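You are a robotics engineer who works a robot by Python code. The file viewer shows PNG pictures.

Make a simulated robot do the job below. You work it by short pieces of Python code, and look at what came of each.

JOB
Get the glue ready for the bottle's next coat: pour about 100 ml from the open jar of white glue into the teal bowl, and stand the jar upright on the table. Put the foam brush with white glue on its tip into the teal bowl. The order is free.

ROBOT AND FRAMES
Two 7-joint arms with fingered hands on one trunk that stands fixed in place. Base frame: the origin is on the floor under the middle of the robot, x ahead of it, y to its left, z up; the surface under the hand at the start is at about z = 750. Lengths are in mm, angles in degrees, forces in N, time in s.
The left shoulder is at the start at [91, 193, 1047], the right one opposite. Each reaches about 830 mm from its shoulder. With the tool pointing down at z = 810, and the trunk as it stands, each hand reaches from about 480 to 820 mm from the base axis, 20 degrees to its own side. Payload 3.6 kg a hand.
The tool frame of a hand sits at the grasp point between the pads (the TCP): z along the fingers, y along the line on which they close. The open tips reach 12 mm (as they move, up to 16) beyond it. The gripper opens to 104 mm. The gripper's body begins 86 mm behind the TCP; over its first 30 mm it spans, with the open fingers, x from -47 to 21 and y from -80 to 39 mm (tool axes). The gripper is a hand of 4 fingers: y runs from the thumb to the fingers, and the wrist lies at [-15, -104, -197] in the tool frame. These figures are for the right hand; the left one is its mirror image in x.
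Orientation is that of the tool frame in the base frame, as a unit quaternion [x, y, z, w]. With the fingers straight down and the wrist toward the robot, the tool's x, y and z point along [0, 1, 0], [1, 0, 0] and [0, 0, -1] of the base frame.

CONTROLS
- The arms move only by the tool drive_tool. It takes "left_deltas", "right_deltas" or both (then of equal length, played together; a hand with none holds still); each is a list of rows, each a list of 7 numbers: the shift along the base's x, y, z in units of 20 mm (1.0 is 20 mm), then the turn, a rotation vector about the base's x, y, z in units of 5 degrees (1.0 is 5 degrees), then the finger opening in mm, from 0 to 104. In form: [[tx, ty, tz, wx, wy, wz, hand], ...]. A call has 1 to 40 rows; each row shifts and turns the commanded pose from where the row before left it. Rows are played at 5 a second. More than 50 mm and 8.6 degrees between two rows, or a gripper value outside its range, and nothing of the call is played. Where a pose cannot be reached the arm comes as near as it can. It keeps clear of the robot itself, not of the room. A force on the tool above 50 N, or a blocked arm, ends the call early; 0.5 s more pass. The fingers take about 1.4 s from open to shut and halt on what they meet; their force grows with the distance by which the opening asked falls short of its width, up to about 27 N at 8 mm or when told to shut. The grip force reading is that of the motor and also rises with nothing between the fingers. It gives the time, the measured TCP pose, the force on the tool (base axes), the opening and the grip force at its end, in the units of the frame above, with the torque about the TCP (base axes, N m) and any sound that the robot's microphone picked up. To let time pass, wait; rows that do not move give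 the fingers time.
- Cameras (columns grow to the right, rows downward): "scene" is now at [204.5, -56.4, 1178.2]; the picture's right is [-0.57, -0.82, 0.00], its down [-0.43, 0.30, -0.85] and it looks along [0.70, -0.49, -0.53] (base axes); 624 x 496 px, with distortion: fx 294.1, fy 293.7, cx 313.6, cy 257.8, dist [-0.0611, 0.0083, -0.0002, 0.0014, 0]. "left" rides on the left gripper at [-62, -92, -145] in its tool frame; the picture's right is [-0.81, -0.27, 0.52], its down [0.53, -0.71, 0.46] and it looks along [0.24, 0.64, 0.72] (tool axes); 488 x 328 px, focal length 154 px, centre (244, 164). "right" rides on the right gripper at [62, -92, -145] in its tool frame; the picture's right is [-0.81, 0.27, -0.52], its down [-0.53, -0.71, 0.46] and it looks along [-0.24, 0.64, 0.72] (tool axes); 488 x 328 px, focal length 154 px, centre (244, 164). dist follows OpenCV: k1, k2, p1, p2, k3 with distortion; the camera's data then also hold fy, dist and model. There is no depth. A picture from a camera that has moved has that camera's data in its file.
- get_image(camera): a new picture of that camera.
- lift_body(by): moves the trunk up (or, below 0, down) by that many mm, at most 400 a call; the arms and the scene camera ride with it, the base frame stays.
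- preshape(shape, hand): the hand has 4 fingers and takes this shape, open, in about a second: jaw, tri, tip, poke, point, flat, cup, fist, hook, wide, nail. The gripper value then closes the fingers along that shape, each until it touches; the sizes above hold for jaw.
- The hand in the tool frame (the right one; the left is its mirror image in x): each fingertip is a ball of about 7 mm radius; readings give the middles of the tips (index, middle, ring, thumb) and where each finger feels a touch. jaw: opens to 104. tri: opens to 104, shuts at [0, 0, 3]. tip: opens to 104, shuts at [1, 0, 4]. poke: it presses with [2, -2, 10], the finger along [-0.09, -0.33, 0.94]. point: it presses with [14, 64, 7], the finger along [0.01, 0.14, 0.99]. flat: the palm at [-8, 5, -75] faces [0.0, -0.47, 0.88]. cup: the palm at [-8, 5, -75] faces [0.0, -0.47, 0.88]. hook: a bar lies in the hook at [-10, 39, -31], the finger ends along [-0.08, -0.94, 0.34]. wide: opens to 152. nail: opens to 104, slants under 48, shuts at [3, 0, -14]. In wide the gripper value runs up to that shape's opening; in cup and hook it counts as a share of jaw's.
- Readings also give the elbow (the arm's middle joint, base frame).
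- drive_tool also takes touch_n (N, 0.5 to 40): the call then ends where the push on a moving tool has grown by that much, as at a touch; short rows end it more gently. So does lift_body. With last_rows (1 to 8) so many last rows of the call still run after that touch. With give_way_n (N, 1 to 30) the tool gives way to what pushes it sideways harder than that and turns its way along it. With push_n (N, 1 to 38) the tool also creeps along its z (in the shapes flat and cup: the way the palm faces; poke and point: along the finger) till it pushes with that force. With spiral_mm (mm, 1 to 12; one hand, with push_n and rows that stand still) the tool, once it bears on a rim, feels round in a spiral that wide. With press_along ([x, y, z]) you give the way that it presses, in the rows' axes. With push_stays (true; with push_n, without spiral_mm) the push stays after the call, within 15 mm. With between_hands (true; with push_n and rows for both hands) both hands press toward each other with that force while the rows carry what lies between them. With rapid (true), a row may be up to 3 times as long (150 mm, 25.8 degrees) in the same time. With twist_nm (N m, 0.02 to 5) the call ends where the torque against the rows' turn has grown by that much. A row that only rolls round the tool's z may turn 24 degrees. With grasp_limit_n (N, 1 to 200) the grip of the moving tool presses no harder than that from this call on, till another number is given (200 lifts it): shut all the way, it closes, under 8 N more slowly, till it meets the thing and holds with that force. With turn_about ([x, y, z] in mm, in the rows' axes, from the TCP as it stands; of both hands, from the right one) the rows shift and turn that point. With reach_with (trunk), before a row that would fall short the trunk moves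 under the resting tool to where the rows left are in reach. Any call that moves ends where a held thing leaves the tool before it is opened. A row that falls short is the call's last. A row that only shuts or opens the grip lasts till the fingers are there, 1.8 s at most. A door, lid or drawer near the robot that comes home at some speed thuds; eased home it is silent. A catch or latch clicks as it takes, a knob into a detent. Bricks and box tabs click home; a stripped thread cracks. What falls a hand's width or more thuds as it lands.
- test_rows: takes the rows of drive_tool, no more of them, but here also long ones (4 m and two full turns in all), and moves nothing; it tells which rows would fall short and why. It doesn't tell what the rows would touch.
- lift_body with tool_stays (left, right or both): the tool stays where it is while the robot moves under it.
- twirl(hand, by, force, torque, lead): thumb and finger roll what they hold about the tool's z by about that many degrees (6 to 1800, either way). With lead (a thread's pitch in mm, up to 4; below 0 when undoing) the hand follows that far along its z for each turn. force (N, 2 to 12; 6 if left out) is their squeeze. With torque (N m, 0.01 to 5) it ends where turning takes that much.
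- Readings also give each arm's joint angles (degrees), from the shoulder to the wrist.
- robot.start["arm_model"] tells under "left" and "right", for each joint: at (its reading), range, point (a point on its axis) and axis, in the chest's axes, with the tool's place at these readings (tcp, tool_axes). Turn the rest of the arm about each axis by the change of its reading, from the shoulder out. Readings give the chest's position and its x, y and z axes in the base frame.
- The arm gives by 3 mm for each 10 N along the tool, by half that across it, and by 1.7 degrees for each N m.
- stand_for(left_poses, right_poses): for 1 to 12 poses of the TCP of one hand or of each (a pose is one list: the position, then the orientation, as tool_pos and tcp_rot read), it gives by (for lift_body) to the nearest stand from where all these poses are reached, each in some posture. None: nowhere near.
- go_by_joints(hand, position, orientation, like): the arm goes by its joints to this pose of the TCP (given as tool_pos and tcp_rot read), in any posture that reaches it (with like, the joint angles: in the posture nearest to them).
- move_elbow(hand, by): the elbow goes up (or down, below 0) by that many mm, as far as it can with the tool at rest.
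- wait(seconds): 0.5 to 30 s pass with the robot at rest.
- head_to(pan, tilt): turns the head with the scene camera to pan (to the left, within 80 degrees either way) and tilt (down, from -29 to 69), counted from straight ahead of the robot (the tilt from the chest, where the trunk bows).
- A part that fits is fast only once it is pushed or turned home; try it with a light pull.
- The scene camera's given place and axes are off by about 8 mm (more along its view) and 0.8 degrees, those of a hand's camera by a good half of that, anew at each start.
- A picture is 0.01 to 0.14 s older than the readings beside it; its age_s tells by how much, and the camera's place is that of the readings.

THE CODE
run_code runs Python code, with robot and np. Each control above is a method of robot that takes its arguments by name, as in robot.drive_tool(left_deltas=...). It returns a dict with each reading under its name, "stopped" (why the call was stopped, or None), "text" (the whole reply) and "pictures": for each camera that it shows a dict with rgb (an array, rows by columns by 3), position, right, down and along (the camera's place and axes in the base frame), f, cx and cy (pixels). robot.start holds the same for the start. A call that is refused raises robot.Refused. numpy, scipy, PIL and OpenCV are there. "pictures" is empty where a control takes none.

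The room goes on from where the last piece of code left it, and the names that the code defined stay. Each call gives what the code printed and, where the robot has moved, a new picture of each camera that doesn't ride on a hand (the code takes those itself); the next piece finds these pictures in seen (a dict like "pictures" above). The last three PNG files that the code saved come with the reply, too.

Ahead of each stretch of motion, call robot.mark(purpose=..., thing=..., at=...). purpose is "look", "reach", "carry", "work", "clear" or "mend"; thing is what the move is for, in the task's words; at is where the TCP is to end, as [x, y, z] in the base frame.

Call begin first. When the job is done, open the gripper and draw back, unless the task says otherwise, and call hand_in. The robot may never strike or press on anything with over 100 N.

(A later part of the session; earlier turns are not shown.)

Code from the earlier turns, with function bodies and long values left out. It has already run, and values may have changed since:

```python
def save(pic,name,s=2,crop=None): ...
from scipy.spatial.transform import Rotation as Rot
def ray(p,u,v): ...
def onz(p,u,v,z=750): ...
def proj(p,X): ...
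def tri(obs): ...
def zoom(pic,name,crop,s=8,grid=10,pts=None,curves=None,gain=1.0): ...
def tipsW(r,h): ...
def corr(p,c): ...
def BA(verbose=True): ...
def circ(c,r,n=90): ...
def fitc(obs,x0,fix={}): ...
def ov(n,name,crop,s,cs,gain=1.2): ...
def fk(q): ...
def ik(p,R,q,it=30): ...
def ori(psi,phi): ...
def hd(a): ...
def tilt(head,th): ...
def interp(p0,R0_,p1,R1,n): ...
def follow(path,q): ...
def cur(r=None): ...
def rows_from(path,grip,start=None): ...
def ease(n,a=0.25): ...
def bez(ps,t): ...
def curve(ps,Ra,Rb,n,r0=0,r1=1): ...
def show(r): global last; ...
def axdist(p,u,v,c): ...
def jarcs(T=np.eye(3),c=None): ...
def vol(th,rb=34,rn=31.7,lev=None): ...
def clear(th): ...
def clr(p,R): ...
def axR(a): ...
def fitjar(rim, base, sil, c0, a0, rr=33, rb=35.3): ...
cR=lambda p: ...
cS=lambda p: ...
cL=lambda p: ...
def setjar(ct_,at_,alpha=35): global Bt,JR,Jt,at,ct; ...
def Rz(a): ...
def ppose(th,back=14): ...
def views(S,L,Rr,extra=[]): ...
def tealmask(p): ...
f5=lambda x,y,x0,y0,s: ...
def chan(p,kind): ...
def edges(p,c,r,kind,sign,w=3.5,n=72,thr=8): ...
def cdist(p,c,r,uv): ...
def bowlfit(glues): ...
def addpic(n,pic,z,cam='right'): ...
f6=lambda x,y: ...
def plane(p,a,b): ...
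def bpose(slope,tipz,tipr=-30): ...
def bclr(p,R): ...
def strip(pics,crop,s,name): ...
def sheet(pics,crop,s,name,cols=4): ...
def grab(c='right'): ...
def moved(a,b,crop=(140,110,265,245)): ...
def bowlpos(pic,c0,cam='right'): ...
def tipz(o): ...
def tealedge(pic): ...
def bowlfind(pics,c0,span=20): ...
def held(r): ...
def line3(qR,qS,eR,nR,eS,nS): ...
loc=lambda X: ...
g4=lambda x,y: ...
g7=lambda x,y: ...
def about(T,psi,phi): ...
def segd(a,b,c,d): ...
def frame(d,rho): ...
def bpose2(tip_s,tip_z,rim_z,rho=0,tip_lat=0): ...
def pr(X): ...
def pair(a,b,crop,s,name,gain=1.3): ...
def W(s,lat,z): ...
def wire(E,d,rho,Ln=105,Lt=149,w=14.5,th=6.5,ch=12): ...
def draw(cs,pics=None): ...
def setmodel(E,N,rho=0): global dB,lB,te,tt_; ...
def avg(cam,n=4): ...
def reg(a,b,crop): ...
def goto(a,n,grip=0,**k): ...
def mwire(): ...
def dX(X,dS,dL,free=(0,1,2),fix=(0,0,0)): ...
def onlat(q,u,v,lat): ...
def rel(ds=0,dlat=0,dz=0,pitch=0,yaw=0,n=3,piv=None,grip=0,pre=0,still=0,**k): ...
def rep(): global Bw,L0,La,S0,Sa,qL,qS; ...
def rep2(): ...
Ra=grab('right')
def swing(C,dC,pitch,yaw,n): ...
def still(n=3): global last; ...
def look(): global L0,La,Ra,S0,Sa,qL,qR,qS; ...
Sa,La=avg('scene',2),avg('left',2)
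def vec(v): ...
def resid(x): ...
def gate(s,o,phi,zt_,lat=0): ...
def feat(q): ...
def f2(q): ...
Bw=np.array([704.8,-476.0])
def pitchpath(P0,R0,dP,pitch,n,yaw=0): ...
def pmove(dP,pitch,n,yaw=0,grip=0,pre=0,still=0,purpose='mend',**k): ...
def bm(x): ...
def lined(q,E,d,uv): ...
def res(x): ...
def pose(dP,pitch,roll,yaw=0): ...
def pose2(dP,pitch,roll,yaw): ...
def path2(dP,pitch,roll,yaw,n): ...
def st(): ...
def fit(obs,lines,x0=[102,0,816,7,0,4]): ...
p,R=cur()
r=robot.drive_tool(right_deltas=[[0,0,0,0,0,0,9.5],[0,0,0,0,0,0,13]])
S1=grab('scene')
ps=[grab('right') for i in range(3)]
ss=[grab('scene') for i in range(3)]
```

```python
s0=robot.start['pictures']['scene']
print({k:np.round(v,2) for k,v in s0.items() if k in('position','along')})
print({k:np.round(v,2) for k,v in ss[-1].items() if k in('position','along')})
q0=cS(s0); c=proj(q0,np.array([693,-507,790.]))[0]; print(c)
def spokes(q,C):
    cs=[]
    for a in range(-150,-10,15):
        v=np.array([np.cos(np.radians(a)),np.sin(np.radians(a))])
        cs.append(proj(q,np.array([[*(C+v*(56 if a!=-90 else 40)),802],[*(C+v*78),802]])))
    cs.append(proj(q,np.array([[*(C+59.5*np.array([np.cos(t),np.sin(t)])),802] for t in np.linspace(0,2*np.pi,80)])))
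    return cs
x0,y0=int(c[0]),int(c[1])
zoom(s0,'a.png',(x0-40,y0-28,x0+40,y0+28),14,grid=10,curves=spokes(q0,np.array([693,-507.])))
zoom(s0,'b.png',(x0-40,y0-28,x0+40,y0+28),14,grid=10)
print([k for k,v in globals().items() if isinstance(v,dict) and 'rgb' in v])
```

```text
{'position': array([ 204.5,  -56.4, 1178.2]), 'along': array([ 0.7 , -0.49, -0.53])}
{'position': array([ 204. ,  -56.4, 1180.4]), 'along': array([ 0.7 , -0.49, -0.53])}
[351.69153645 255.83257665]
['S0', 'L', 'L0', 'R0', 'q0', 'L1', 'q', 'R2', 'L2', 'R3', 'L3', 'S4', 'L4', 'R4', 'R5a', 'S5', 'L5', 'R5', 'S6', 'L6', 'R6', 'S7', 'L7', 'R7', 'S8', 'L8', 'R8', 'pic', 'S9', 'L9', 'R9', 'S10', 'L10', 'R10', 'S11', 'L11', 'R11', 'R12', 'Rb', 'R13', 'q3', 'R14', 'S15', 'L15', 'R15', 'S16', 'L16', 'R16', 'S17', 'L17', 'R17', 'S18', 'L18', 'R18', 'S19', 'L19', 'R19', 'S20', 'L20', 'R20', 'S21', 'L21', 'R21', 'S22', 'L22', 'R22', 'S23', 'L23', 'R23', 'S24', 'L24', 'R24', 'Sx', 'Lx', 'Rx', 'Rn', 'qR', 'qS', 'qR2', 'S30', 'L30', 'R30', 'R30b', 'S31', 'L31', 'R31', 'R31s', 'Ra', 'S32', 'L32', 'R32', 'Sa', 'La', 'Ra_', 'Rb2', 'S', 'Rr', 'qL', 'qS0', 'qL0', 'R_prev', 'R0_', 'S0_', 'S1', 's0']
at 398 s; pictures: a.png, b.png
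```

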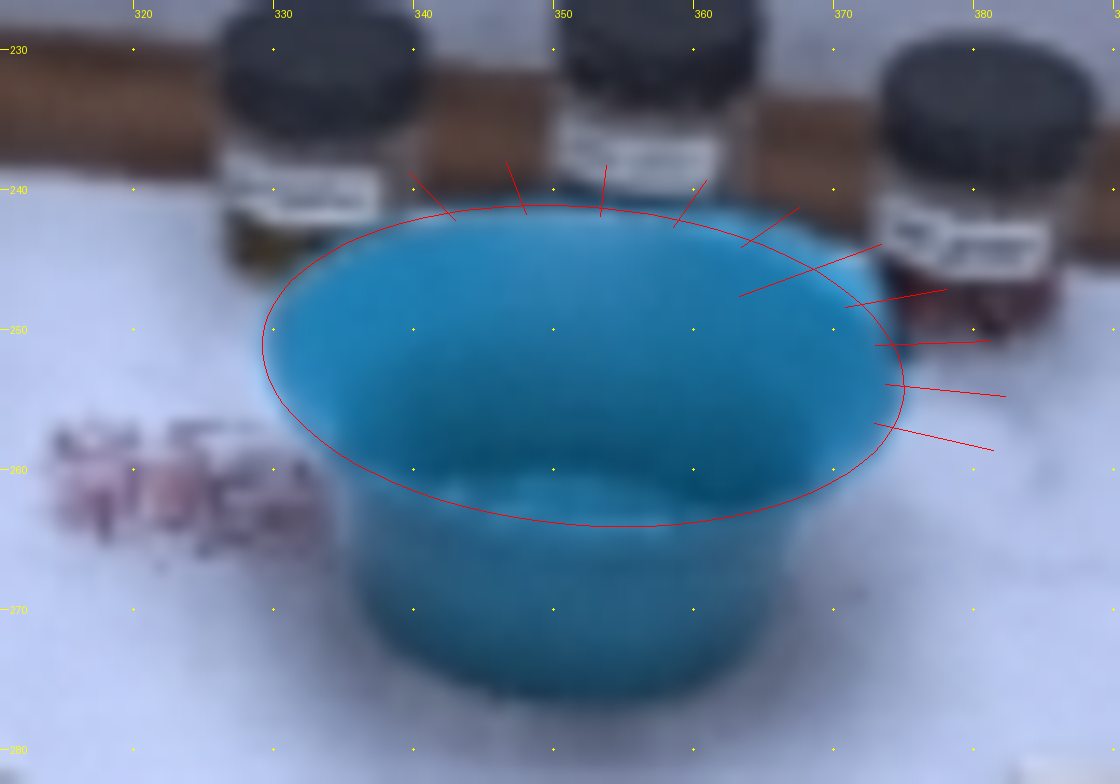

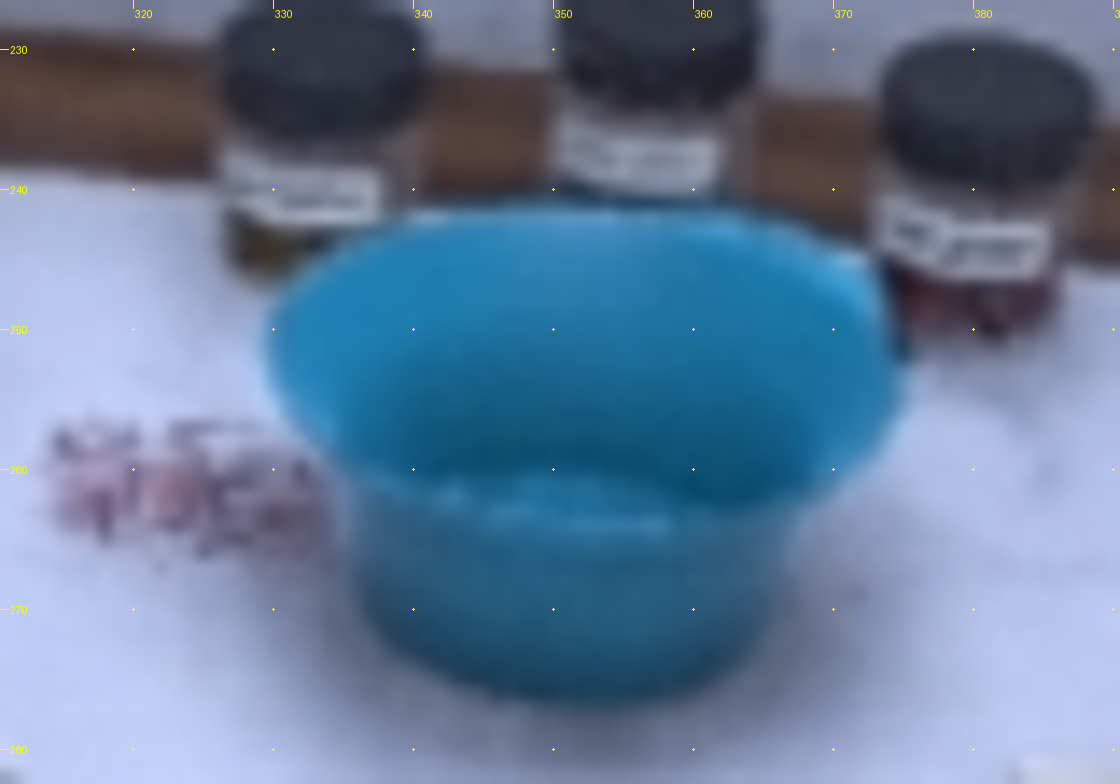

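```python
from scipy.spatial.transform import Slerp
p,R=cur(); Pe=np.array([590,-520,935.]); Re=ori(48,75)
sl=Slerp([0,1],Rot.from_matrix([R,Re]))
C=[p,p+[-3,1,110],np.array([715,-420,940.]),Pe]
pth=[(p,R)]; g=[54]
n=15
for t in np.linspace(0,1,n+1)[1:]:
    u=0.35*t+0.65*(3*t*t-2*t**3)
    X=(1-u)**3*C[0]+3*(1-u)**2*u*C[1]+3*(1-u)*u*u*C[2]+u**3*C[3]
    w=float(np.clip((u-0.1)/0.9,0,1))
    pth.append((X,sl(w).as_matrix())); g.append(float(np.clip(54+(X[2]-830)*0.6,60,104)))
rows=rows_from(pth,np.array(g))
t=robot.test_rows(right_deltas=rows); print(t['text'][:200])
if 'every row is in reach' in t['text']:
    robot.mark(purpose='clear',thing='foam brush with white glue on its tip',at=[float(x) for x in Pe])
    r=robot.drive_tool(right_deltas=rows,grasp_limit_n=200); show(r)
    ss=[grab('scene') for i in range(4)]; Lz=grab('left')
    sheet(ss,(285,215,395,290),5,'a.png',cols=2)
    zoom(Lz,'b.png',(300,40,470,190),6,grid=20,gain=1.2)
    b=bowlpos(ss[-1],Bw,'scene'); print(b,np.linalg.norm(b[0]-[693,-507]))
```

```text
rows 16 max mm 24.4 deg 2.1
every row is in reach
right fingertips at the last pose, as now bent (base frame): [[600.0, -530.0, 949.0], [573.0, -533.0, 978.0], [559.0, -544.0, 983.0], [579.0, -511.0, 950.0]]
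{'stopped': None, 'time': 404.3, 'right_tool_pos': [588.6, -519.7, 936.0], 'right_tcp_rot': [0.906, 0.403, 0.118, -0.055], 'right_wrist_force': [-0.8, 0.1, -0.3], 'right_ft_torque': [0.0, -0.01, 0.02], 'right_grip_width': 98.4, 'right_finger_force': 0.0, 'right_shape': 'nail', 'right_fingertips': [[-0.1, 54.1, 3.7], [-9.2, -3.3, -46.6], [-24.7, -6.7, -56.3], [0.0, -60.3, 1.8]], 'right_joint angles': [102.3, 73.9, -44.8, 81.6, 63.1, -75.8, 49.3], 'right_elbow': [195.0, -489.5, 1021.2], 'chest position': [75.0, 0.4, 1056.2]}
["right joints allow a turn about the tool's z of: [90.0, -80.0]"]
(array([ 705.4, -470.7]), 53) 38.35948383385783
at 405 s; pictures: scene, a.png, b.png
```

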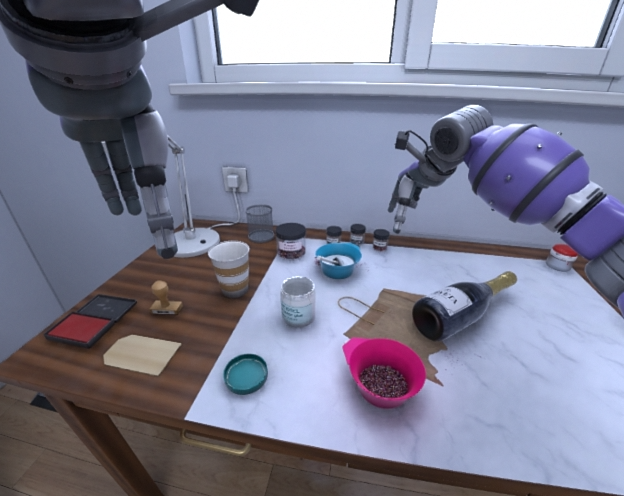

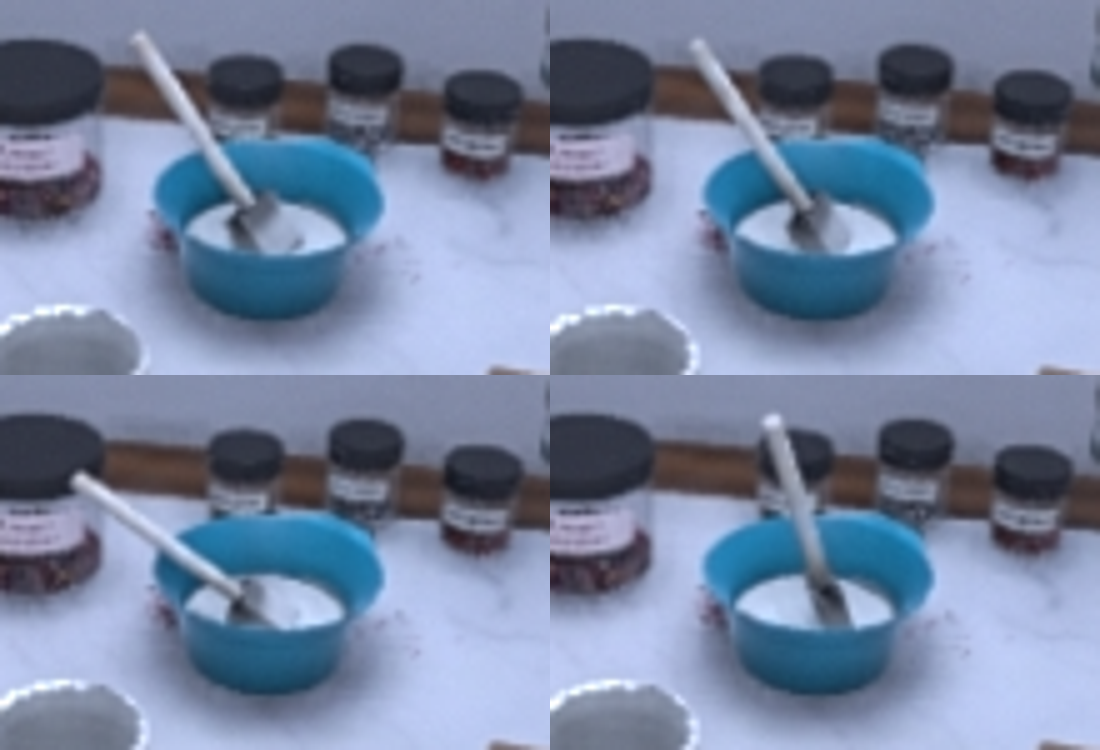

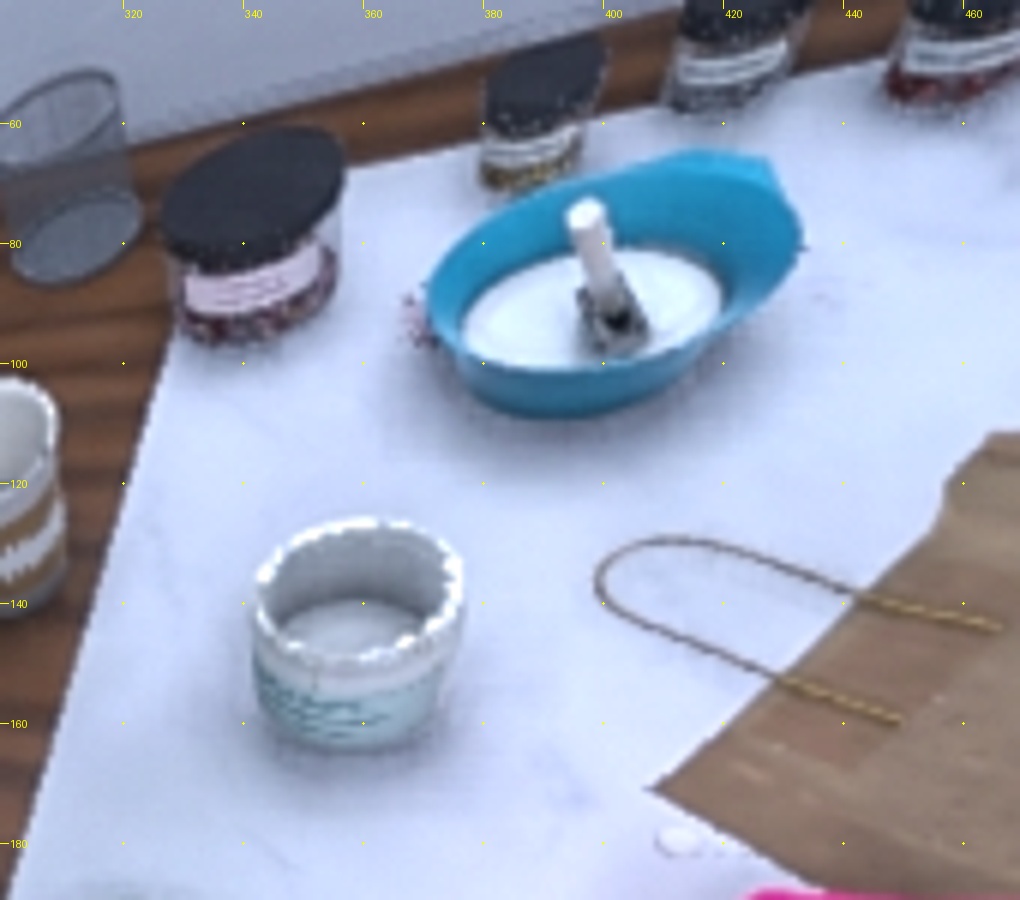

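Request:
hand_in()

```text
Handed in.
```

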